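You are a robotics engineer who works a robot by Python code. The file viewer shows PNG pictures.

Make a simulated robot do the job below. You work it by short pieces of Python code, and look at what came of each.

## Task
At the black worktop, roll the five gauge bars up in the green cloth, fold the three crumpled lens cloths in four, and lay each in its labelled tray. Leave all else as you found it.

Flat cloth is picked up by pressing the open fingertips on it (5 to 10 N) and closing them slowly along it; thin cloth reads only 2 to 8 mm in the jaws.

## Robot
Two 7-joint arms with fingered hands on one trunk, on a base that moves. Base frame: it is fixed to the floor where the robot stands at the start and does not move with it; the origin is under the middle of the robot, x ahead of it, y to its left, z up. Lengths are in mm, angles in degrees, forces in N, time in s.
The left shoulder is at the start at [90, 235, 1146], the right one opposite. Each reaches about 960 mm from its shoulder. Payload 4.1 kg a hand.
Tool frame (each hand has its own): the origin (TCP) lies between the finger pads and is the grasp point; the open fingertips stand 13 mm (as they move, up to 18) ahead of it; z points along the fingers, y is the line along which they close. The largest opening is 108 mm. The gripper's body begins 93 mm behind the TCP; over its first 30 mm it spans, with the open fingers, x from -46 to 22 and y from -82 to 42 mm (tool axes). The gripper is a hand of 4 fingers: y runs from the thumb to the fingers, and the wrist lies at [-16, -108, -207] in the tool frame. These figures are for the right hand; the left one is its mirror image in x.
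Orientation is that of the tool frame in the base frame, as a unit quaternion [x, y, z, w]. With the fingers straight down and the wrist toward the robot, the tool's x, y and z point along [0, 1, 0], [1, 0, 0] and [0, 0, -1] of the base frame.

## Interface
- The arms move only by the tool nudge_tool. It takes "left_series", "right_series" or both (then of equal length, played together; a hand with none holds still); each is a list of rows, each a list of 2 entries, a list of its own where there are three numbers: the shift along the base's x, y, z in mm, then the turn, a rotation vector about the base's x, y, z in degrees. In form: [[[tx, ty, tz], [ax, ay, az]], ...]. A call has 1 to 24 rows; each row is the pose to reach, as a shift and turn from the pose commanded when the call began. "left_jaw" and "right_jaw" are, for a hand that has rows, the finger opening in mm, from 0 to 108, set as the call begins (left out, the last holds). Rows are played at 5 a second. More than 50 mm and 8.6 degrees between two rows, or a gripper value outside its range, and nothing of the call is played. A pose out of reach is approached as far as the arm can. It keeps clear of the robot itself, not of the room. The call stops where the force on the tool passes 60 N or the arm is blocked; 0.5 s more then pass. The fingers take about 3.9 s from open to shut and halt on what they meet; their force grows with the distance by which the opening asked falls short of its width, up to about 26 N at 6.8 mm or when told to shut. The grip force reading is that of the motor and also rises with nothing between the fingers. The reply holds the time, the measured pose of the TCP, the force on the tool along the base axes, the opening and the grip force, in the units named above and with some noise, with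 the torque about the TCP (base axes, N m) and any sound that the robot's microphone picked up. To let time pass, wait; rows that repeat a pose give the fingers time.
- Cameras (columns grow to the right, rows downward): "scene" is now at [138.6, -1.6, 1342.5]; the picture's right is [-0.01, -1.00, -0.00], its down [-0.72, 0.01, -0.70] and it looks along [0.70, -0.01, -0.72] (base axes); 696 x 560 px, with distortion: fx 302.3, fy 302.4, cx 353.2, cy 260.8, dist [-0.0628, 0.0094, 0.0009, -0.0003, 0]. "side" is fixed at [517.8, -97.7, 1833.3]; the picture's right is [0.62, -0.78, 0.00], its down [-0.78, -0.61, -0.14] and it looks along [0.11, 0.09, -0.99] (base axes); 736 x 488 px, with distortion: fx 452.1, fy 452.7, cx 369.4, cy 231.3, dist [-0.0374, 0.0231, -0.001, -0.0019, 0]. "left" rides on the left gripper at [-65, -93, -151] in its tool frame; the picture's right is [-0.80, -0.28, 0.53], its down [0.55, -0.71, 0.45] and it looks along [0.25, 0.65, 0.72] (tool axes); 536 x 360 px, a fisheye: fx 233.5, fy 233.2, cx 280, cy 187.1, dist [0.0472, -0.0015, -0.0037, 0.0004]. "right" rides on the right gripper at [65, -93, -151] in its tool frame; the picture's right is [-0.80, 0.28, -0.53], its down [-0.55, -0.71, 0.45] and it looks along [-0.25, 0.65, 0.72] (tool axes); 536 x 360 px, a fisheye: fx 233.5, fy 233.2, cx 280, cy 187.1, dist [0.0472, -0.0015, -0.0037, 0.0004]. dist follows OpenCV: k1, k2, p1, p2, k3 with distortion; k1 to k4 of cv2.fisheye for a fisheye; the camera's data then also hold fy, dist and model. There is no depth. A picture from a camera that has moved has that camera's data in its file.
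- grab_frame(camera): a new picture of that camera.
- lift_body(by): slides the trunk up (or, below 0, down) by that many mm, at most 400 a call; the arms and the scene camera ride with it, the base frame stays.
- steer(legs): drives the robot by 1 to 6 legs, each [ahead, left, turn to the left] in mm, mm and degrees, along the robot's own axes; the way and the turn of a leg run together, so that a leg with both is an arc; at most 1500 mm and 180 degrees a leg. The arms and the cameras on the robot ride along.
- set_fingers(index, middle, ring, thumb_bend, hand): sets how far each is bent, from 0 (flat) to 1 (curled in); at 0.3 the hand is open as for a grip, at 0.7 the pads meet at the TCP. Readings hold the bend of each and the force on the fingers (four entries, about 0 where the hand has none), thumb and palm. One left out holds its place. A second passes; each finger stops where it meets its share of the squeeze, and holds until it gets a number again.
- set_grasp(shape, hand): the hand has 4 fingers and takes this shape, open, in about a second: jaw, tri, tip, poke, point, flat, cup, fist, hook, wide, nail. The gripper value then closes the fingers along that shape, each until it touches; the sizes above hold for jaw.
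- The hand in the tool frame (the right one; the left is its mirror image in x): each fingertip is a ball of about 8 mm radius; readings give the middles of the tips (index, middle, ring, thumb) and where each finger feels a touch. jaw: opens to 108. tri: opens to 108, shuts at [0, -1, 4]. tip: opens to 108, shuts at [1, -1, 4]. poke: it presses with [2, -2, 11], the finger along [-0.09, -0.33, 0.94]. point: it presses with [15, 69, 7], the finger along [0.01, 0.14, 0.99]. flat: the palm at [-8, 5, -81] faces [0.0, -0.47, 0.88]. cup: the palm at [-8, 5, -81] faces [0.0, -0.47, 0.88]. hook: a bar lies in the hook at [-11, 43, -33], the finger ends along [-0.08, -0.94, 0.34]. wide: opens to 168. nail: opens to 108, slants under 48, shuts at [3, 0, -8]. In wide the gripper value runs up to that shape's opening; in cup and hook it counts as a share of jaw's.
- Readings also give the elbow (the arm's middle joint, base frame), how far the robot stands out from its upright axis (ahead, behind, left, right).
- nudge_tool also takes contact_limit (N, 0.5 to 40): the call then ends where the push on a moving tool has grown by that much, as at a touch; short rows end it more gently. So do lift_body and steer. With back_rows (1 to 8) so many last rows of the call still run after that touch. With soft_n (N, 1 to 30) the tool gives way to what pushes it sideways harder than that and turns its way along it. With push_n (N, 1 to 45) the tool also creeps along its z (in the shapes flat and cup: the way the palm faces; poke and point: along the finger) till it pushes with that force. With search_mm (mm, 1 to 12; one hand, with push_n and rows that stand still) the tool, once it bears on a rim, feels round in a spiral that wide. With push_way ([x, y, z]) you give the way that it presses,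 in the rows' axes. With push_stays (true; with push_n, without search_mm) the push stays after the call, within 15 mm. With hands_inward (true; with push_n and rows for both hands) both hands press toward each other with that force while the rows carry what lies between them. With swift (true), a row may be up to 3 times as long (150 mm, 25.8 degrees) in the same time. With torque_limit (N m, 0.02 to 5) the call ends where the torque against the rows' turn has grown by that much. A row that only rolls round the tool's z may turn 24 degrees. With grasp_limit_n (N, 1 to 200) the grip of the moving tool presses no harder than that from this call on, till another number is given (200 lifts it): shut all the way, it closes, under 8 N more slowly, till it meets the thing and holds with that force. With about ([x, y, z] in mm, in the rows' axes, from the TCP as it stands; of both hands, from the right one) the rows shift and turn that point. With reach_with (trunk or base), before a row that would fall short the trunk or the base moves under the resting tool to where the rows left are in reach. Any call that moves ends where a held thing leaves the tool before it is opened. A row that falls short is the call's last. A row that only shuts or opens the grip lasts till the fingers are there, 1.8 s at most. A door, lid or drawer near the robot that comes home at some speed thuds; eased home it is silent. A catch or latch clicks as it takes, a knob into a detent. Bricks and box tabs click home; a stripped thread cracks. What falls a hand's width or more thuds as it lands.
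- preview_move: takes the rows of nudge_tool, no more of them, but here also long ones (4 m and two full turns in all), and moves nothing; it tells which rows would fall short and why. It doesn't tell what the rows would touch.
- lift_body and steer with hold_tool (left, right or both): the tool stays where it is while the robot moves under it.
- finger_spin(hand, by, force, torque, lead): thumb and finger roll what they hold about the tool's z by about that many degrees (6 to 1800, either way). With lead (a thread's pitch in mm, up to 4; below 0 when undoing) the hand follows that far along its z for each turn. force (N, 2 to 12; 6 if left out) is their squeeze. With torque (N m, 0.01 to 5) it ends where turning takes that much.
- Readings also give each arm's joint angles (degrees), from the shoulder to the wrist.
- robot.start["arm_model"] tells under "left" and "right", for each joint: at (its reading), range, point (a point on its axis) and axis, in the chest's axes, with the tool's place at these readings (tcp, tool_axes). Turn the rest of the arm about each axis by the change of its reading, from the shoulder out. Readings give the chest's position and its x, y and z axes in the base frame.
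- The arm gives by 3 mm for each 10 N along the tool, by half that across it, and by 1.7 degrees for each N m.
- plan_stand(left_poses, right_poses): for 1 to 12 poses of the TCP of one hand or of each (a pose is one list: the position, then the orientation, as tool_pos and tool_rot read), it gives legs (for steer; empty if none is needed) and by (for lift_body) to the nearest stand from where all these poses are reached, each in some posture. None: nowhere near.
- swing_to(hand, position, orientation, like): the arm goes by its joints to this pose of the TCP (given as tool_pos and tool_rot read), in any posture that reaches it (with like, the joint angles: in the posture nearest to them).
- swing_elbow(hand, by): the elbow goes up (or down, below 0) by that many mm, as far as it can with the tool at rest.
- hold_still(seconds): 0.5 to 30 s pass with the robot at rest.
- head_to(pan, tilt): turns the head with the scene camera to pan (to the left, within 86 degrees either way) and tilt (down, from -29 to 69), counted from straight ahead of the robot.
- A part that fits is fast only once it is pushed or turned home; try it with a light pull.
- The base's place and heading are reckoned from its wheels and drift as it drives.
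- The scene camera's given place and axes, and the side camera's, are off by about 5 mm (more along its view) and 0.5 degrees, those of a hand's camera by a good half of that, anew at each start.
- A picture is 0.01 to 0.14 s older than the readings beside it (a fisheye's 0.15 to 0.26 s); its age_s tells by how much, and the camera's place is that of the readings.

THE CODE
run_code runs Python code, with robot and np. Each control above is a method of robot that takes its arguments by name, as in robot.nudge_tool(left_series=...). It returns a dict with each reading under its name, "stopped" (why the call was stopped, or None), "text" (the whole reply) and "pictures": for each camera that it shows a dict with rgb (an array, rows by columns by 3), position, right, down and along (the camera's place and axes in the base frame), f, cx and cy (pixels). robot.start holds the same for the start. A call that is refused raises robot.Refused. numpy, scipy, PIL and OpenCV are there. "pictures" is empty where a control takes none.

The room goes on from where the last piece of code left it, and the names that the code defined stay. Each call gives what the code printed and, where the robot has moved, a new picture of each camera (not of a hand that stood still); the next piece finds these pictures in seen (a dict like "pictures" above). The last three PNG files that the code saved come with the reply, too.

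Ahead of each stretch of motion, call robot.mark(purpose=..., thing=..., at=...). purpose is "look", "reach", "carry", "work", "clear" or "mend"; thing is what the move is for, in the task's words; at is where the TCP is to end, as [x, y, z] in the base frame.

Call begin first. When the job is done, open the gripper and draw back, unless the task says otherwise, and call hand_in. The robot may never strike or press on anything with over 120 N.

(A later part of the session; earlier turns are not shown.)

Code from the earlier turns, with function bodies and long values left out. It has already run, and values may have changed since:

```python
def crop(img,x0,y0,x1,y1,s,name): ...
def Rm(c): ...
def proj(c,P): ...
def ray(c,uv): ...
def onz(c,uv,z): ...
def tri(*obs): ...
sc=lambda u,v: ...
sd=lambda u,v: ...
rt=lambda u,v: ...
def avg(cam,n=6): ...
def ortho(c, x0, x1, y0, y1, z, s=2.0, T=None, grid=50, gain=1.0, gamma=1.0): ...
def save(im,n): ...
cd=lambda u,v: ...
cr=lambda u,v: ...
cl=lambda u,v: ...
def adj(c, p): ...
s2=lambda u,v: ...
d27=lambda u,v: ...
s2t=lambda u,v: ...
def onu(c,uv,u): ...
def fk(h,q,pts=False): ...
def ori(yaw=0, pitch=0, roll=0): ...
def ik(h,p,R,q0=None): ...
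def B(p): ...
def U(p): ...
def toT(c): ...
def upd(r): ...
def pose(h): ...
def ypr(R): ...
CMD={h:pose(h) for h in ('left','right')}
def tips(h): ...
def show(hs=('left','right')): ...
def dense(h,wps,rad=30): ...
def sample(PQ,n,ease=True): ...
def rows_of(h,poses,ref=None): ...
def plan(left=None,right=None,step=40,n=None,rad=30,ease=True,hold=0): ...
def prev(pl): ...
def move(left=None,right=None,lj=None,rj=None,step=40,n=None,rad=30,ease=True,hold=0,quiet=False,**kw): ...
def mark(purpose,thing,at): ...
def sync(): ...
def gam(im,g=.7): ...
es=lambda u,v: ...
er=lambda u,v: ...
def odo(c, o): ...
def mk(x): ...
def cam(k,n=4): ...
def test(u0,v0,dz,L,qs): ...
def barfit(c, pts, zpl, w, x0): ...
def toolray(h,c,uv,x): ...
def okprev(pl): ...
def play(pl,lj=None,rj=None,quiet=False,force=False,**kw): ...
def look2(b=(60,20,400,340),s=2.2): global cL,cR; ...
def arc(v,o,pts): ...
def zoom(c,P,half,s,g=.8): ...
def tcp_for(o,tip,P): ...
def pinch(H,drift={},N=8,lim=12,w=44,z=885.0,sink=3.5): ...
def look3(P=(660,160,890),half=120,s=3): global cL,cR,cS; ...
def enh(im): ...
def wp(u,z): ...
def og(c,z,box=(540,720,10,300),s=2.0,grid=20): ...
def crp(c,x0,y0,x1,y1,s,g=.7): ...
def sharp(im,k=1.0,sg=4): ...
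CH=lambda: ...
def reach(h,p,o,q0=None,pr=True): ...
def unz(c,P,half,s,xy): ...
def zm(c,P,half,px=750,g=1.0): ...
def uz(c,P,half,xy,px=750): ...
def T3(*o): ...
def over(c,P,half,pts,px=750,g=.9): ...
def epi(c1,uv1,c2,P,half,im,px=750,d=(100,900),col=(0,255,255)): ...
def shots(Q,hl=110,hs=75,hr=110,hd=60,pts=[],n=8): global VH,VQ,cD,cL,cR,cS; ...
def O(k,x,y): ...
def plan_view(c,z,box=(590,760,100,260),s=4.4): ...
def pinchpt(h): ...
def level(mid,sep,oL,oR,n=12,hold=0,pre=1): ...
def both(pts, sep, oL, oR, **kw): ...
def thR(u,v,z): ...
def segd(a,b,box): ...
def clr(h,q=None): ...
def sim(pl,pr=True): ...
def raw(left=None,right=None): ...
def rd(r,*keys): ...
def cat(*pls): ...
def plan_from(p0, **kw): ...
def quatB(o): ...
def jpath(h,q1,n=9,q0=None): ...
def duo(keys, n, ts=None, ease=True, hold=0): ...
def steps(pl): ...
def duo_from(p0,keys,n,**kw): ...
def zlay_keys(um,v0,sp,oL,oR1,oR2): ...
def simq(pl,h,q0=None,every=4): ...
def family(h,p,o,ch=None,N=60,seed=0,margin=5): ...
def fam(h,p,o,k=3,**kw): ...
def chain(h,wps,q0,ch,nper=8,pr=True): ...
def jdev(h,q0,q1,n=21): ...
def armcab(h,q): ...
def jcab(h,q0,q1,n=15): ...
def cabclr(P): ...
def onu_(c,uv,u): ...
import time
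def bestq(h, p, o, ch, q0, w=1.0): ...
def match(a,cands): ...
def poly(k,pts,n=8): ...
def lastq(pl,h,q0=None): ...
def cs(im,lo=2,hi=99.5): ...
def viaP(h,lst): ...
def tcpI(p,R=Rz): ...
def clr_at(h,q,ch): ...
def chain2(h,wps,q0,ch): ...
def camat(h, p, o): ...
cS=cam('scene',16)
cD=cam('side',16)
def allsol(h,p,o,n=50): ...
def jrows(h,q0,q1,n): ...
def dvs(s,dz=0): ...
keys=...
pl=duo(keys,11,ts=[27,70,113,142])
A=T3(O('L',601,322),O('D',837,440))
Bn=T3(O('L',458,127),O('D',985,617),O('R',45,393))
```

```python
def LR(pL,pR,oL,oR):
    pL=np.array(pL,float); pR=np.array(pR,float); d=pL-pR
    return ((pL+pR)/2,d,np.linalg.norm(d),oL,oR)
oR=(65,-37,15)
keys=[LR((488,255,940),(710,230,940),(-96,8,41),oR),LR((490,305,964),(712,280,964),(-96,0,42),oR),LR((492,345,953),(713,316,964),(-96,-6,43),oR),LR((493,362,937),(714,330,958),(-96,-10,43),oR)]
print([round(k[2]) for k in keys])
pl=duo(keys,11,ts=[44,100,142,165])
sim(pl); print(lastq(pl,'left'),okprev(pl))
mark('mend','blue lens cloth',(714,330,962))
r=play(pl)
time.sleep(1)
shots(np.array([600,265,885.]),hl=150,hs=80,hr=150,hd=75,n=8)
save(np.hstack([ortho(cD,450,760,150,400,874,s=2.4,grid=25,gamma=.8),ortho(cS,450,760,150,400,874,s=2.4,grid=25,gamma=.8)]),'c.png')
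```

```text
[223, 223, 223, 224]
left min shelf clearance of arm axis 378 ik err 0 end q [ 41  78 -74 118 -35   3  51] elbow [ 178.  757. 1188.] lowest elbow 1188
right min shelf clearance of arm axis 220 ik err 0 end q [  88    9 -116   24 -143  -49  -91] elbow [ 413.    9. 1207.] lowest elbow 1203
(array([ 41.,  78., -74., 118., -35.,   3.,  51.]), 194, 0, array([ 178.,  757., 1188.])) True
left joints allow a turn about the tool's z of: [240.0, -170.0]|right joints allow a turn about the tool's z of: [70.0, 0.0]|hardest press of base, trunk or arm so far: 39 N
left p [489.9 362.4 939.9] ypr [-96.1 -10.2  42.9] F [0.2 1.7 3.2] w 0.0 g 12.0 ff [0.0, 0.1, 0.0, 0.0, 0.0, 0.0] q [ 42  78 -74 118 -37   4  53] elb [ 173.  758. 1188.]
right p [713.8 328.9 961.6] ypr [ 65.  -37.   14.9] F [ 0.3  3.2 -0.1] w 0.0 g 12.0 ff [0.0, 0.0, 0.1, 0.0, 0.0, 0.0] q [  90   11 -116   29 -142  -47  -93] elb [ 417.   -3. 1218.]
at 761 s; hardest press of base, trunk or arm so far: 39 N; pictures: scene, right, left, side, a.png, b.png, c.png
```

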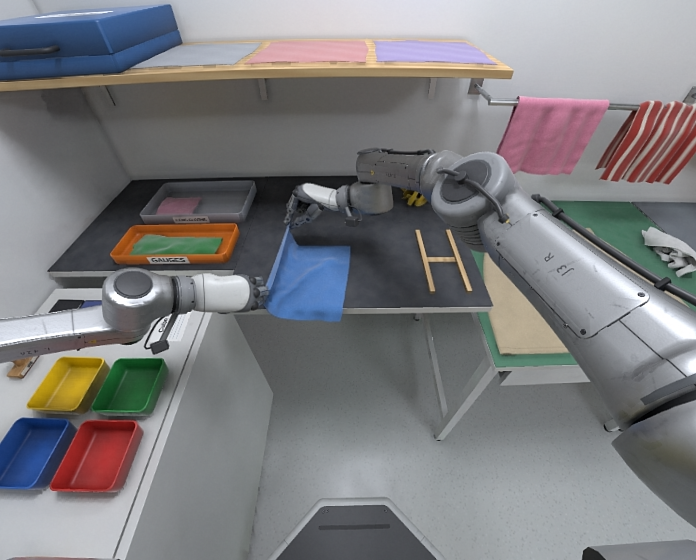

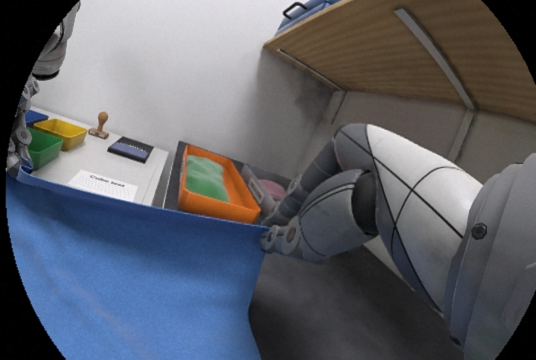

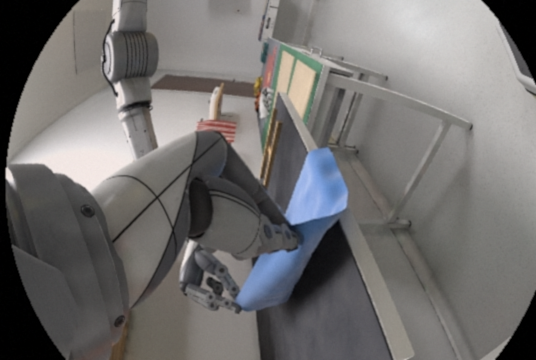

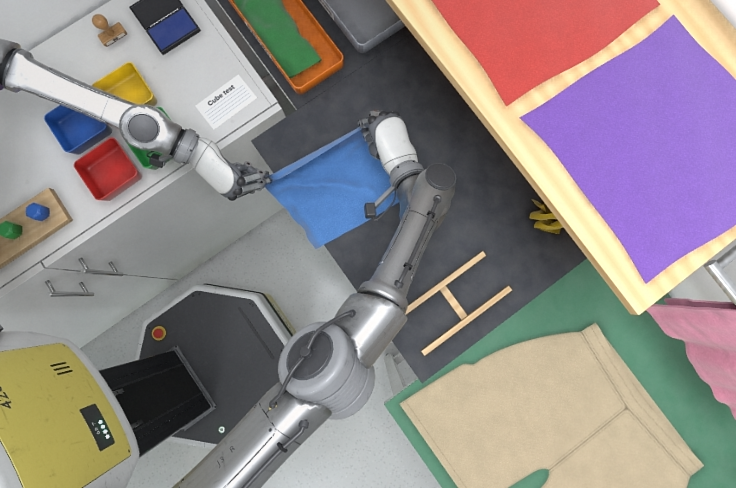

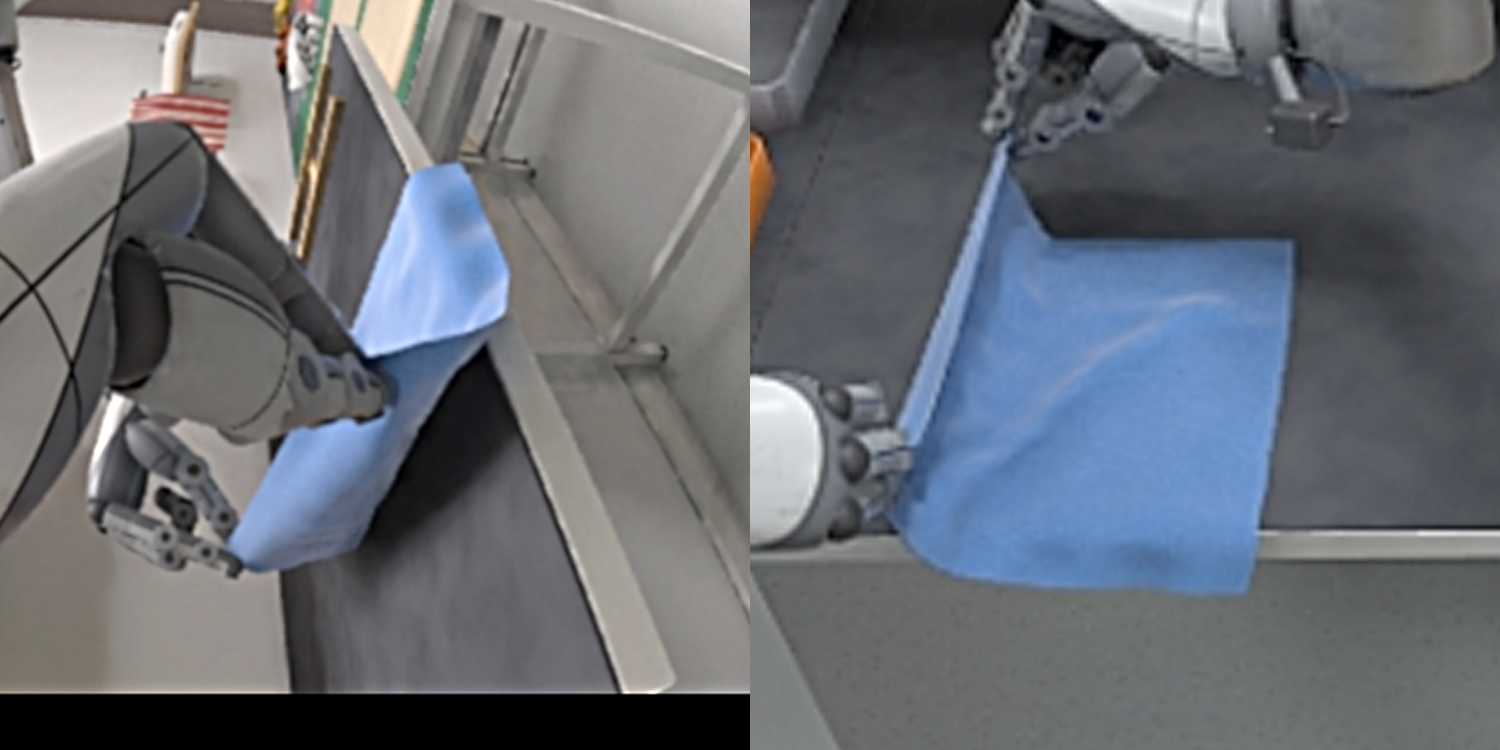

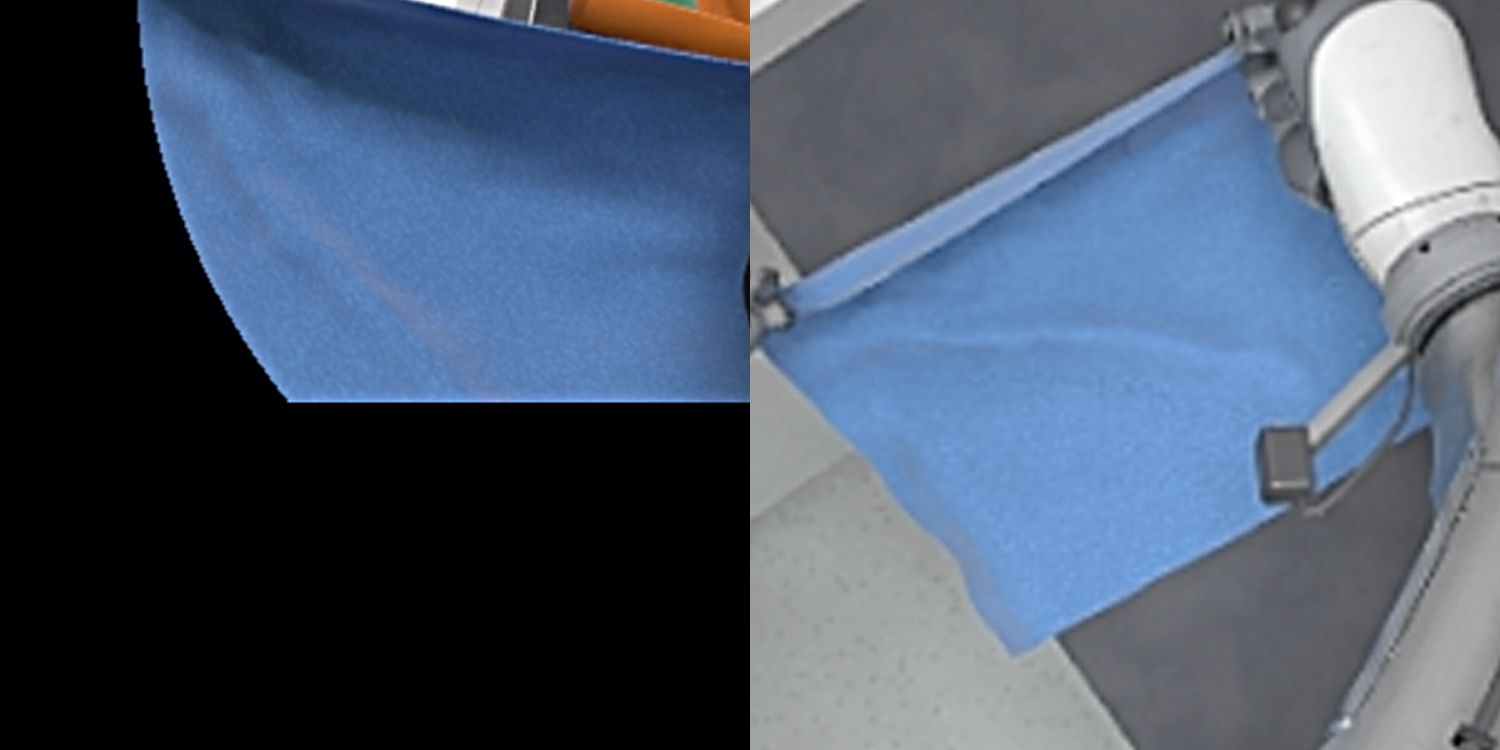

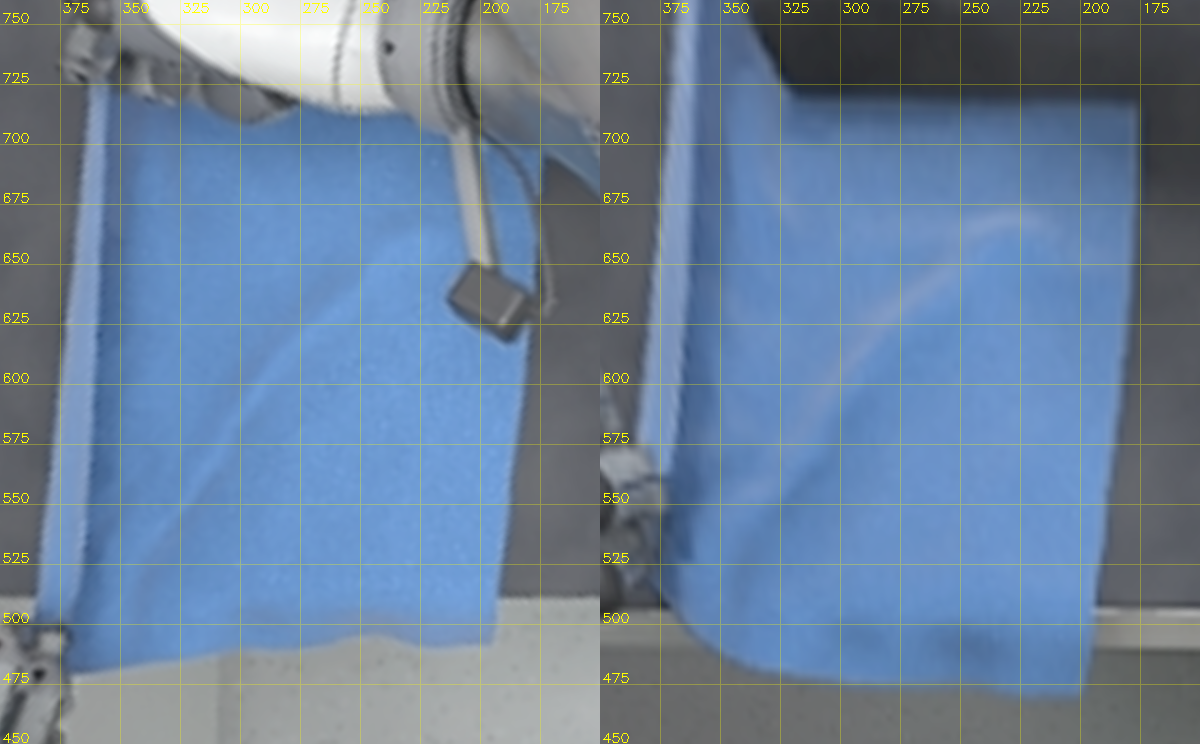

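```python
keys=[LR((491,325,944),(712,298,957),(-96,-4,43),oR),LR((489,285,939),(711,258,950),(-96,3,42),oR),LR((488,250,922),(710,224,928),(-96,9,41),oR),LR((487,224,902),(709,200,905),(-96,13,40),(65,-37,14))]
pl=duo(keys,11,ts=[36,76,115,148])
sim(pl); print(lastq(pl,'left'),okprev(pl))
mark('work','blue lens cloth',(709,190,894))
r=play(pl)
time.sleep(1)
shots(np.array([600,250,885.]),hl=150,hs=80,hr=150,hd=75,n=8)
save(np.hstack([ortho(cD,450,760,130,380,876,s=2.4,grid=25,gamma=.8),ortho(cS,450,760,130,380,876,s=2.4,grid=25,gamma=.8)]),'c.png')
```

```text
left min shelf clearance of arm axis 381 ik err 0 end q [  93   47 -128  126   -5  -38   46] elbow [ 383.  564. 1306.] lowest elbow 1206
right min shelf clearance of arm axis 226 ik err 0 end q [  82   21 -116   33 -143  -54 -101] elbow [ 417.  -84. 1193.] lowest elbow 1193
(array([  93.,   47., -128.,  126.,   -5.,  -38.,   46.]), 207, 0, array([ 383.,  564., 1306.])) True
left joints allow a turn about the tool's z of: [40.0, -180.0]|right joints allow a turn about the tool's z of: [170.0, -10.0]|hardest press of base, trunk or arm so far: 39 N
left p [483.5 222.9 904.8] ypr [-96.   13.   39.8] F [-0.3  2.2  2.3] w 0.0 g 12.4 ff [0.1, 0.0, 0.0, 0.0, 0.1, 0.0] q [  98   45 -134  125  -10  -37   54] elb [ 384.  543. 1330.]
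right p [708.4 197.7 909.3] ypr [ 64.7 -37.3  14.5] F [-0.1  1.3  0.5] w 0.0 g 11.8 ff [0.0, 0.0, 0.1, 0.0, 0.1, 0.1] q [  83   24 -116   36 -142  -53 -103] elb [ 418.  -95. 1201.]
at 764 s; hardest press of base, trunk or arm so far: 39 N; pictures: scene, right, left, side, a.png, b.png, c.png
```

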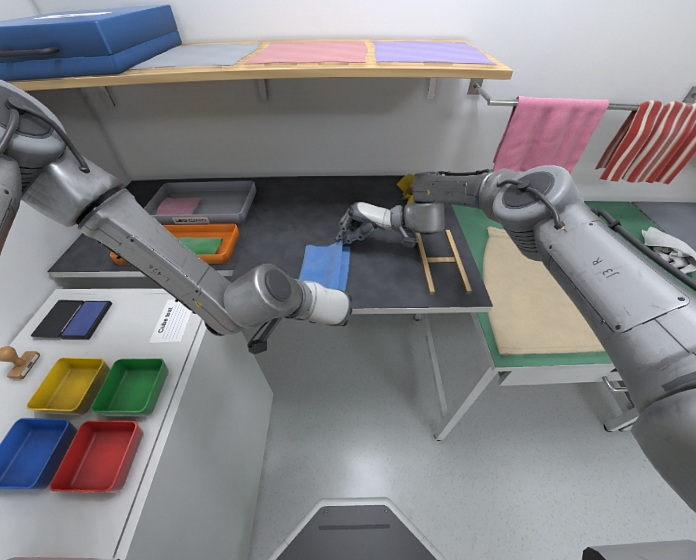

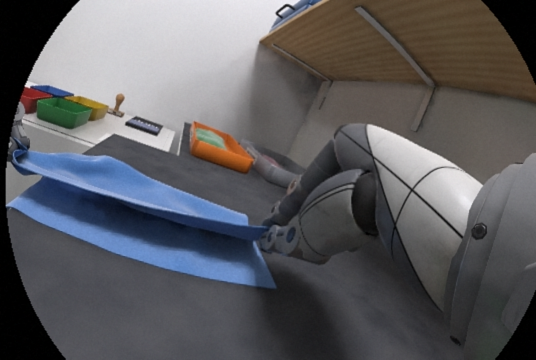

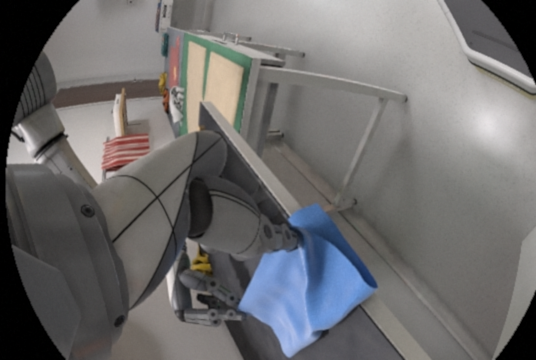

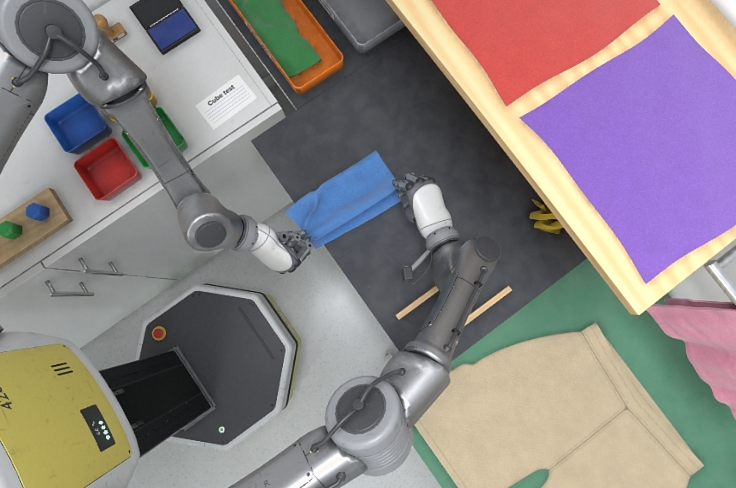

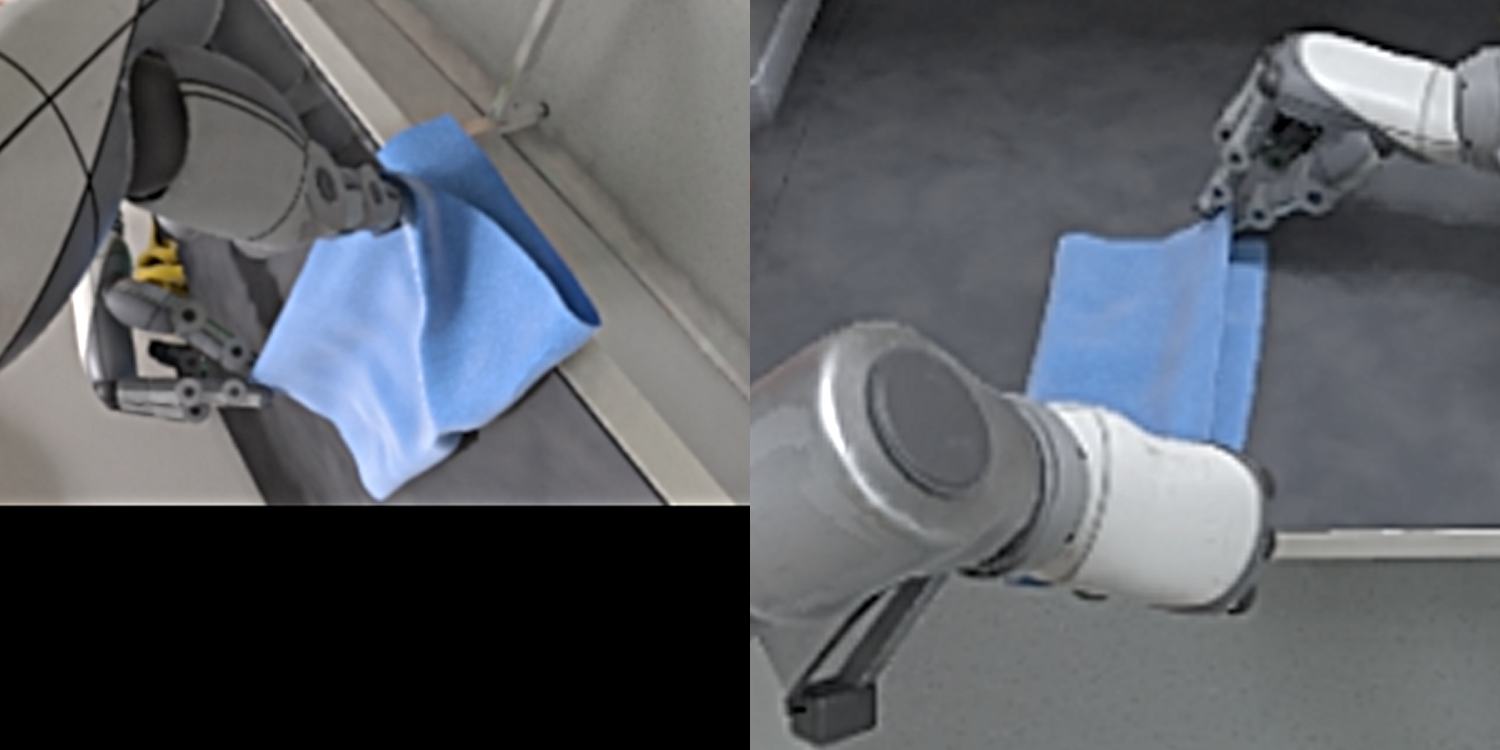

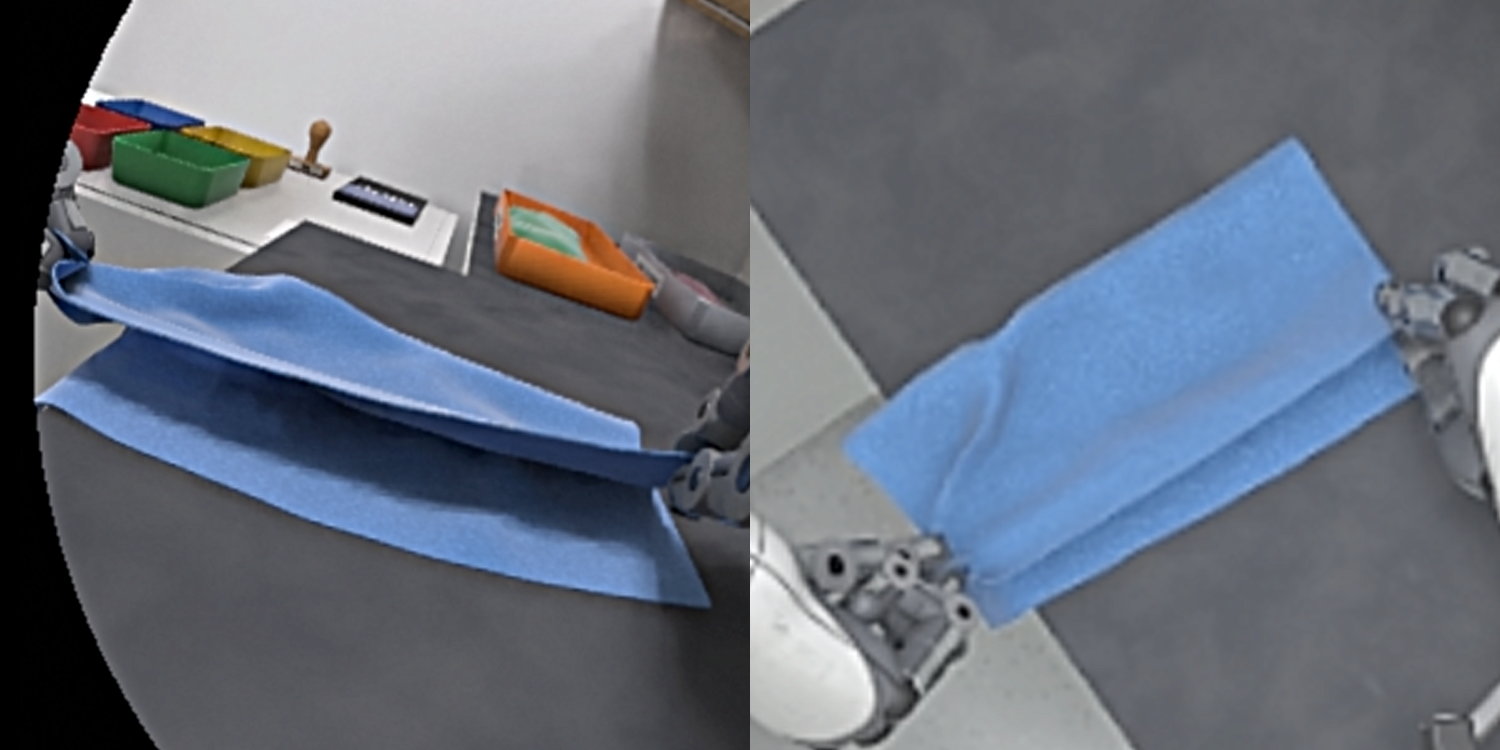

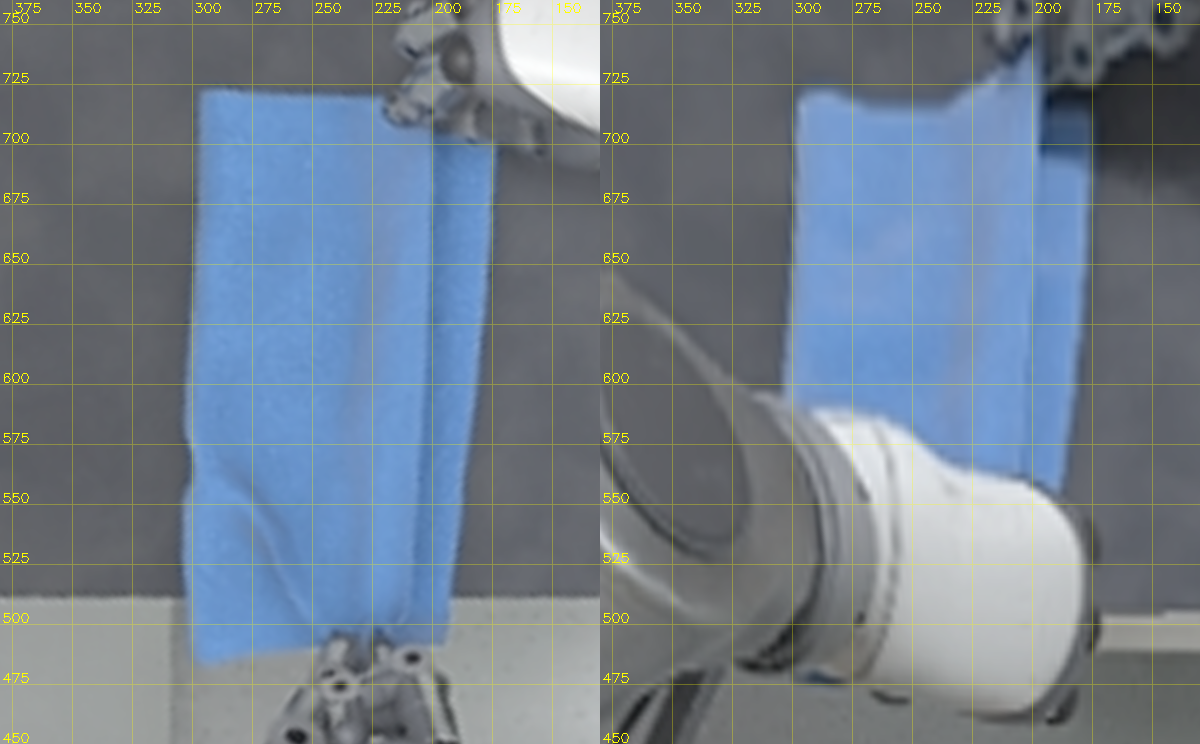

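```python
keys=[LR((487,211,888),(709,186,892),(-96,15,39),(65,-36,13))]
pl=duo(keys,4)
r=play(pl)
print(tips('right'),tips('left'))
time.sleep(1)
shots(np.array([600,240,885.]),hl=150,hs=80,hr=150,hd=75,n=8)
save(np.hstack([ortho(cD,450,760,130,380,878,s=2.4,grid=25,gamma=.8),ortho(cS,450,760,130,380,878,s=2.4,grid=25,gamma=.8)]),'c.png')
```

```text
left joints allow a turn about the tool's z of: [40.0, -170.0]|right joints allow a turn about the tool's z of: [170.0, -10.0]|hardest press of base, trunk or arm so far: 39 N
left p [483.9 209.2 890.6] ypr [-96.1  14.9  38.8] F [-0.7  1.   4.9] w 0.0 g 11.0 ff [0.0, 0.0, 0.1, 0.1, 0.1, 0.0] q [  96   42 -131  124   -4  -39   50] elb [ 393.  529. 1314.]
right p [707.9 183.7 895.6] ypr [ 65.1 -36.3  13.1] F [-0.9  2.1 -0.3] w 0.0 g 11.9 ff [0.0, 0.0, 0.0, 0.0, 0.0, 0.0] q [  82   24 -116   37 -142  -52 -104] elb [ 417. -101. 1197.]
[[704.3 192.3 895.5]
 [712.9 139.5 942.2]
 [730.2 128.  943.2]
 [704.4 181.6 888. ]] [[485.2 204.7 884.4]
 [449.7 201.7 944. ]
 [459.1 197.9 961.7]
 [486.8 216.  888.4]]
at 766 s; hardest press of base, trunk or arm so far: 39 N; pictures: scene, right, left, side, a.png, b.png, c.png
```

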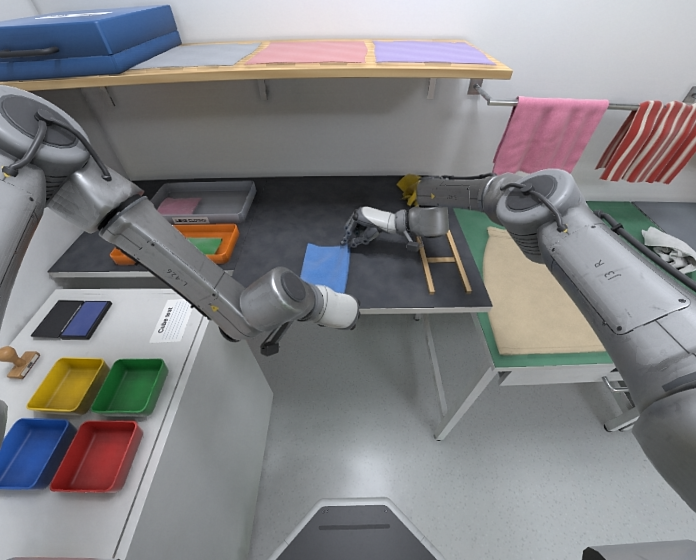

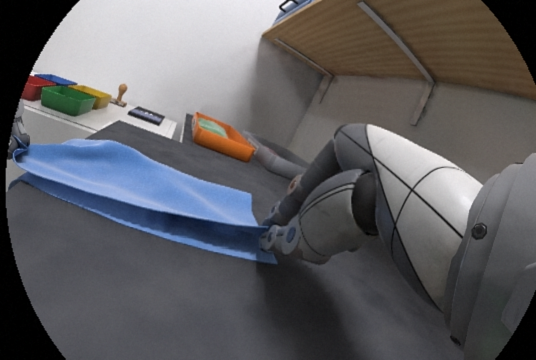

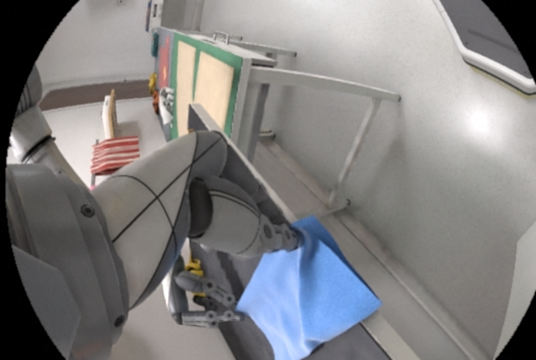

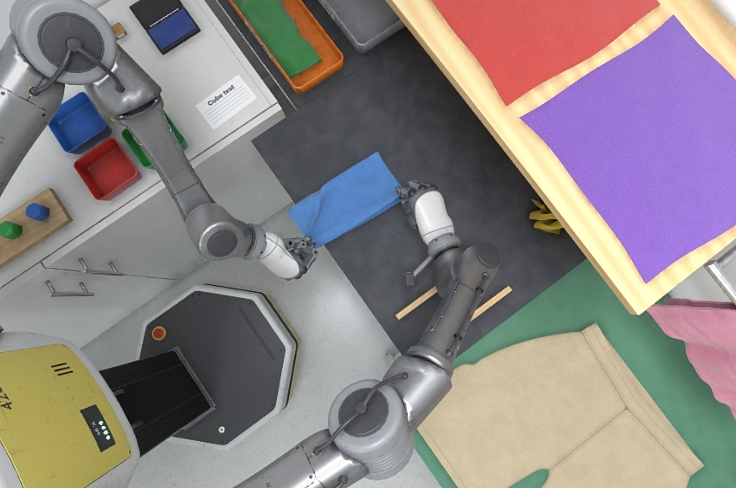

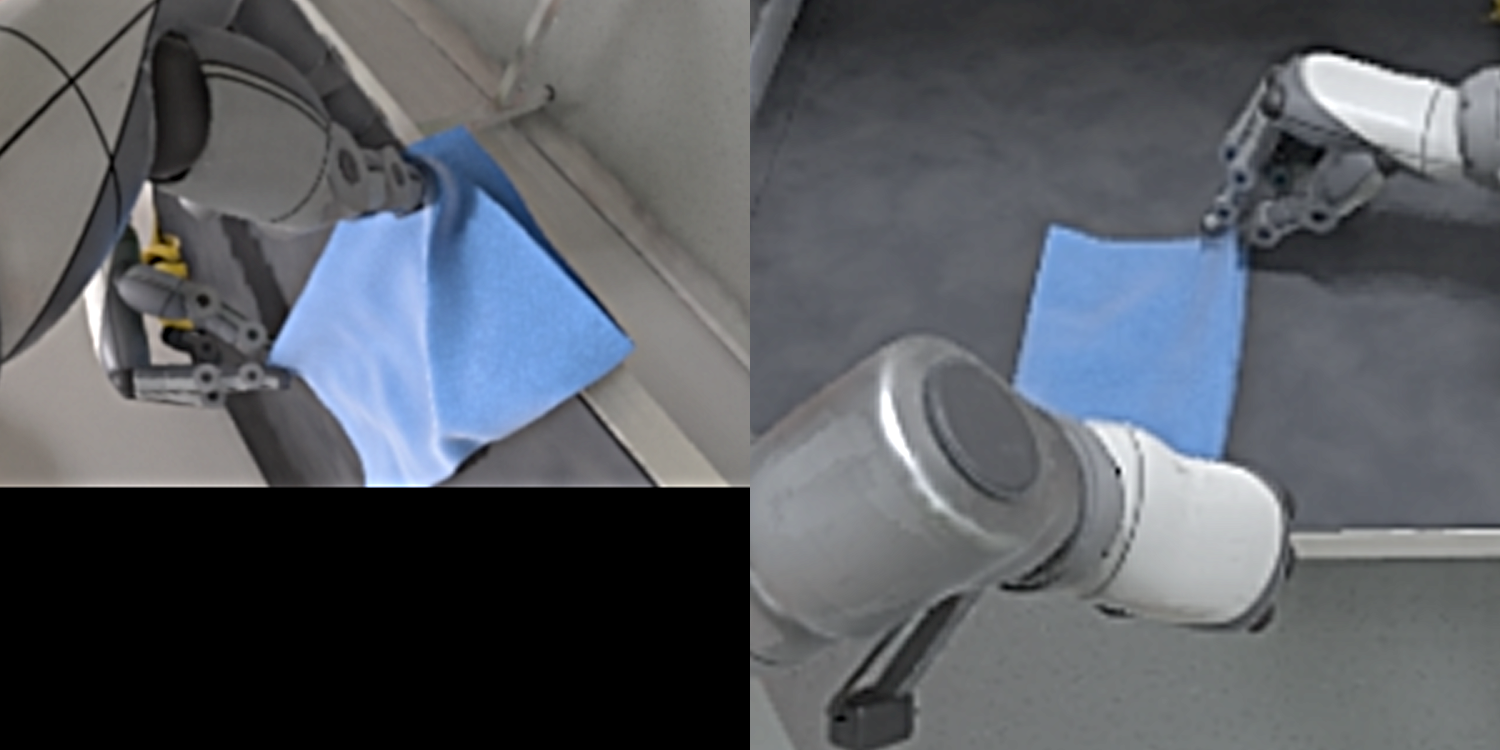

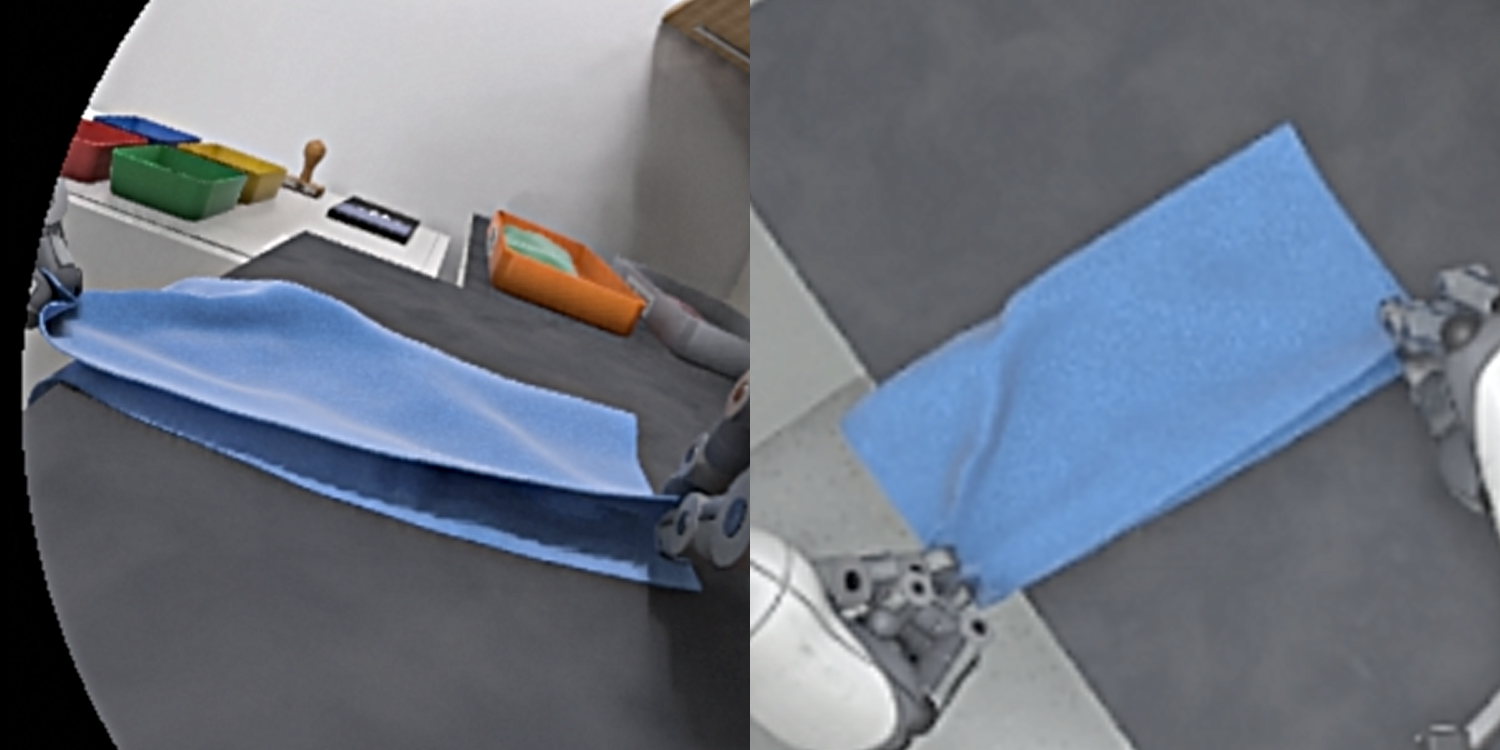

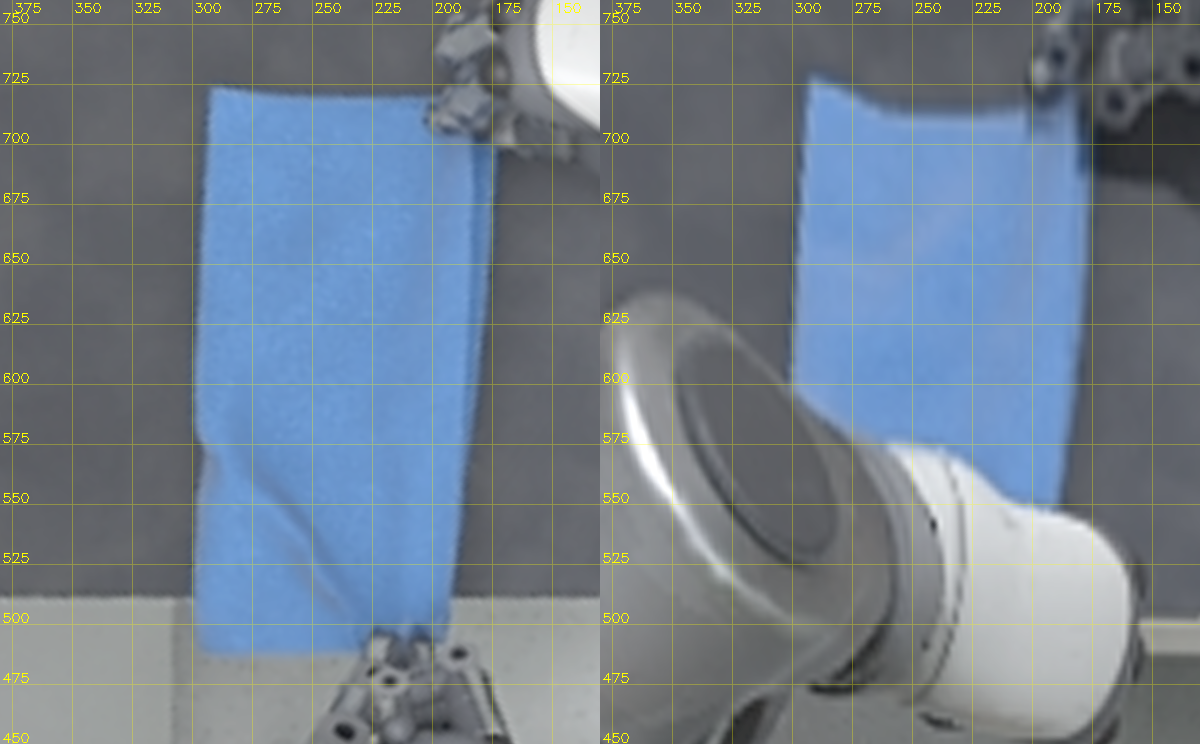

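```python
mark('clear','blue lens cloth',(690,110,960))
pL,RL=CMD['left']; pR,RR=CMD['right']
dl=[(0,0,0),(0,-1,0),(0,-2,1),(-1,-4,2),(-4,-8,5),(-10,-16,12),(-18,-30,24),(-26,-48,38),(-32,-64,48),(-35,-72,52)]
dr=[(0,0,1),(0,-1,3),(0,-3,5),(0,-6,7),(0,-12,11),(-1,-22,19),(-4,-38,34),(-8,-56,52),(-12,-72,66),(-14,-80,72)]
pl=raw(left=[(pL+d,RL) for d in dl],right=[(pR+d,RR) for d in dr])
sim(pl); print(lastq(pl,'left'))
r=play(pl,lj=26,rj=26)
time.sleep(3)
shots(np.array([600,240,885.]),hl=150,hs=80,hr=120,hd=75,n=8)
save(np.hstack([ortho(cD,450,760,130,380,878,s=2.4,grid=25,gamma=.8),ortho(cS,450,760,130,380,878,s=2.4,grid=25,gamma=.8)]),'c.png')
```

```text
left min shelf clearance of arm axis 367 ik err 0 end q [ 105   33 -128  130    7  -45   53] elbow [ 405.  455. 1360.] lowest elbow 1313
right min shelf clearance of arm axis 224 ik err 0 end q [  89   37 -119   51 -142  -53 -104] elbow [ 408. -171. 1268.] lowest elbow 1190
(array([ 105.,   33., -128.,  130.,    7.,  -45.,   53.]), 328, 0, array([ 405.,  455., 1360.]))
left joints allow a turn about the tool's z of: [40.0, -150.0]|right joints allow a turn about the tool's z of: [80.0, -30.0]|hardest press of base, trunk or arm so far: 39 N
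left p [448.7 136.9 943.1] ypr [-96.2  15.   38.9] F [-0.7  0.9  0.6] w 28.3 g 0.0 ff [0.0, 0.0, 0.1, 0.1, 0.1, 0.0] q [ 106   33 -128  130    8  -46   53] elb [ 401.  455. 1363.]
right p [694.4 104.3 967.3] ypr [ 65.1 -36.3  13.1] F [-0.8  1.6 -0.7] w 26.2 g 0.0 ff [0.1, 0.0, 0.0, 0.0, 0.0, 0.0] q [  90   39 -119   53 -142  -52 -105] elb [ 406. -178. 1272.]
at 769 s; hardest press of base, trunk or arm so far: 39 N; pictures: scene, right, left, side, a.png, b.png, c.png
```

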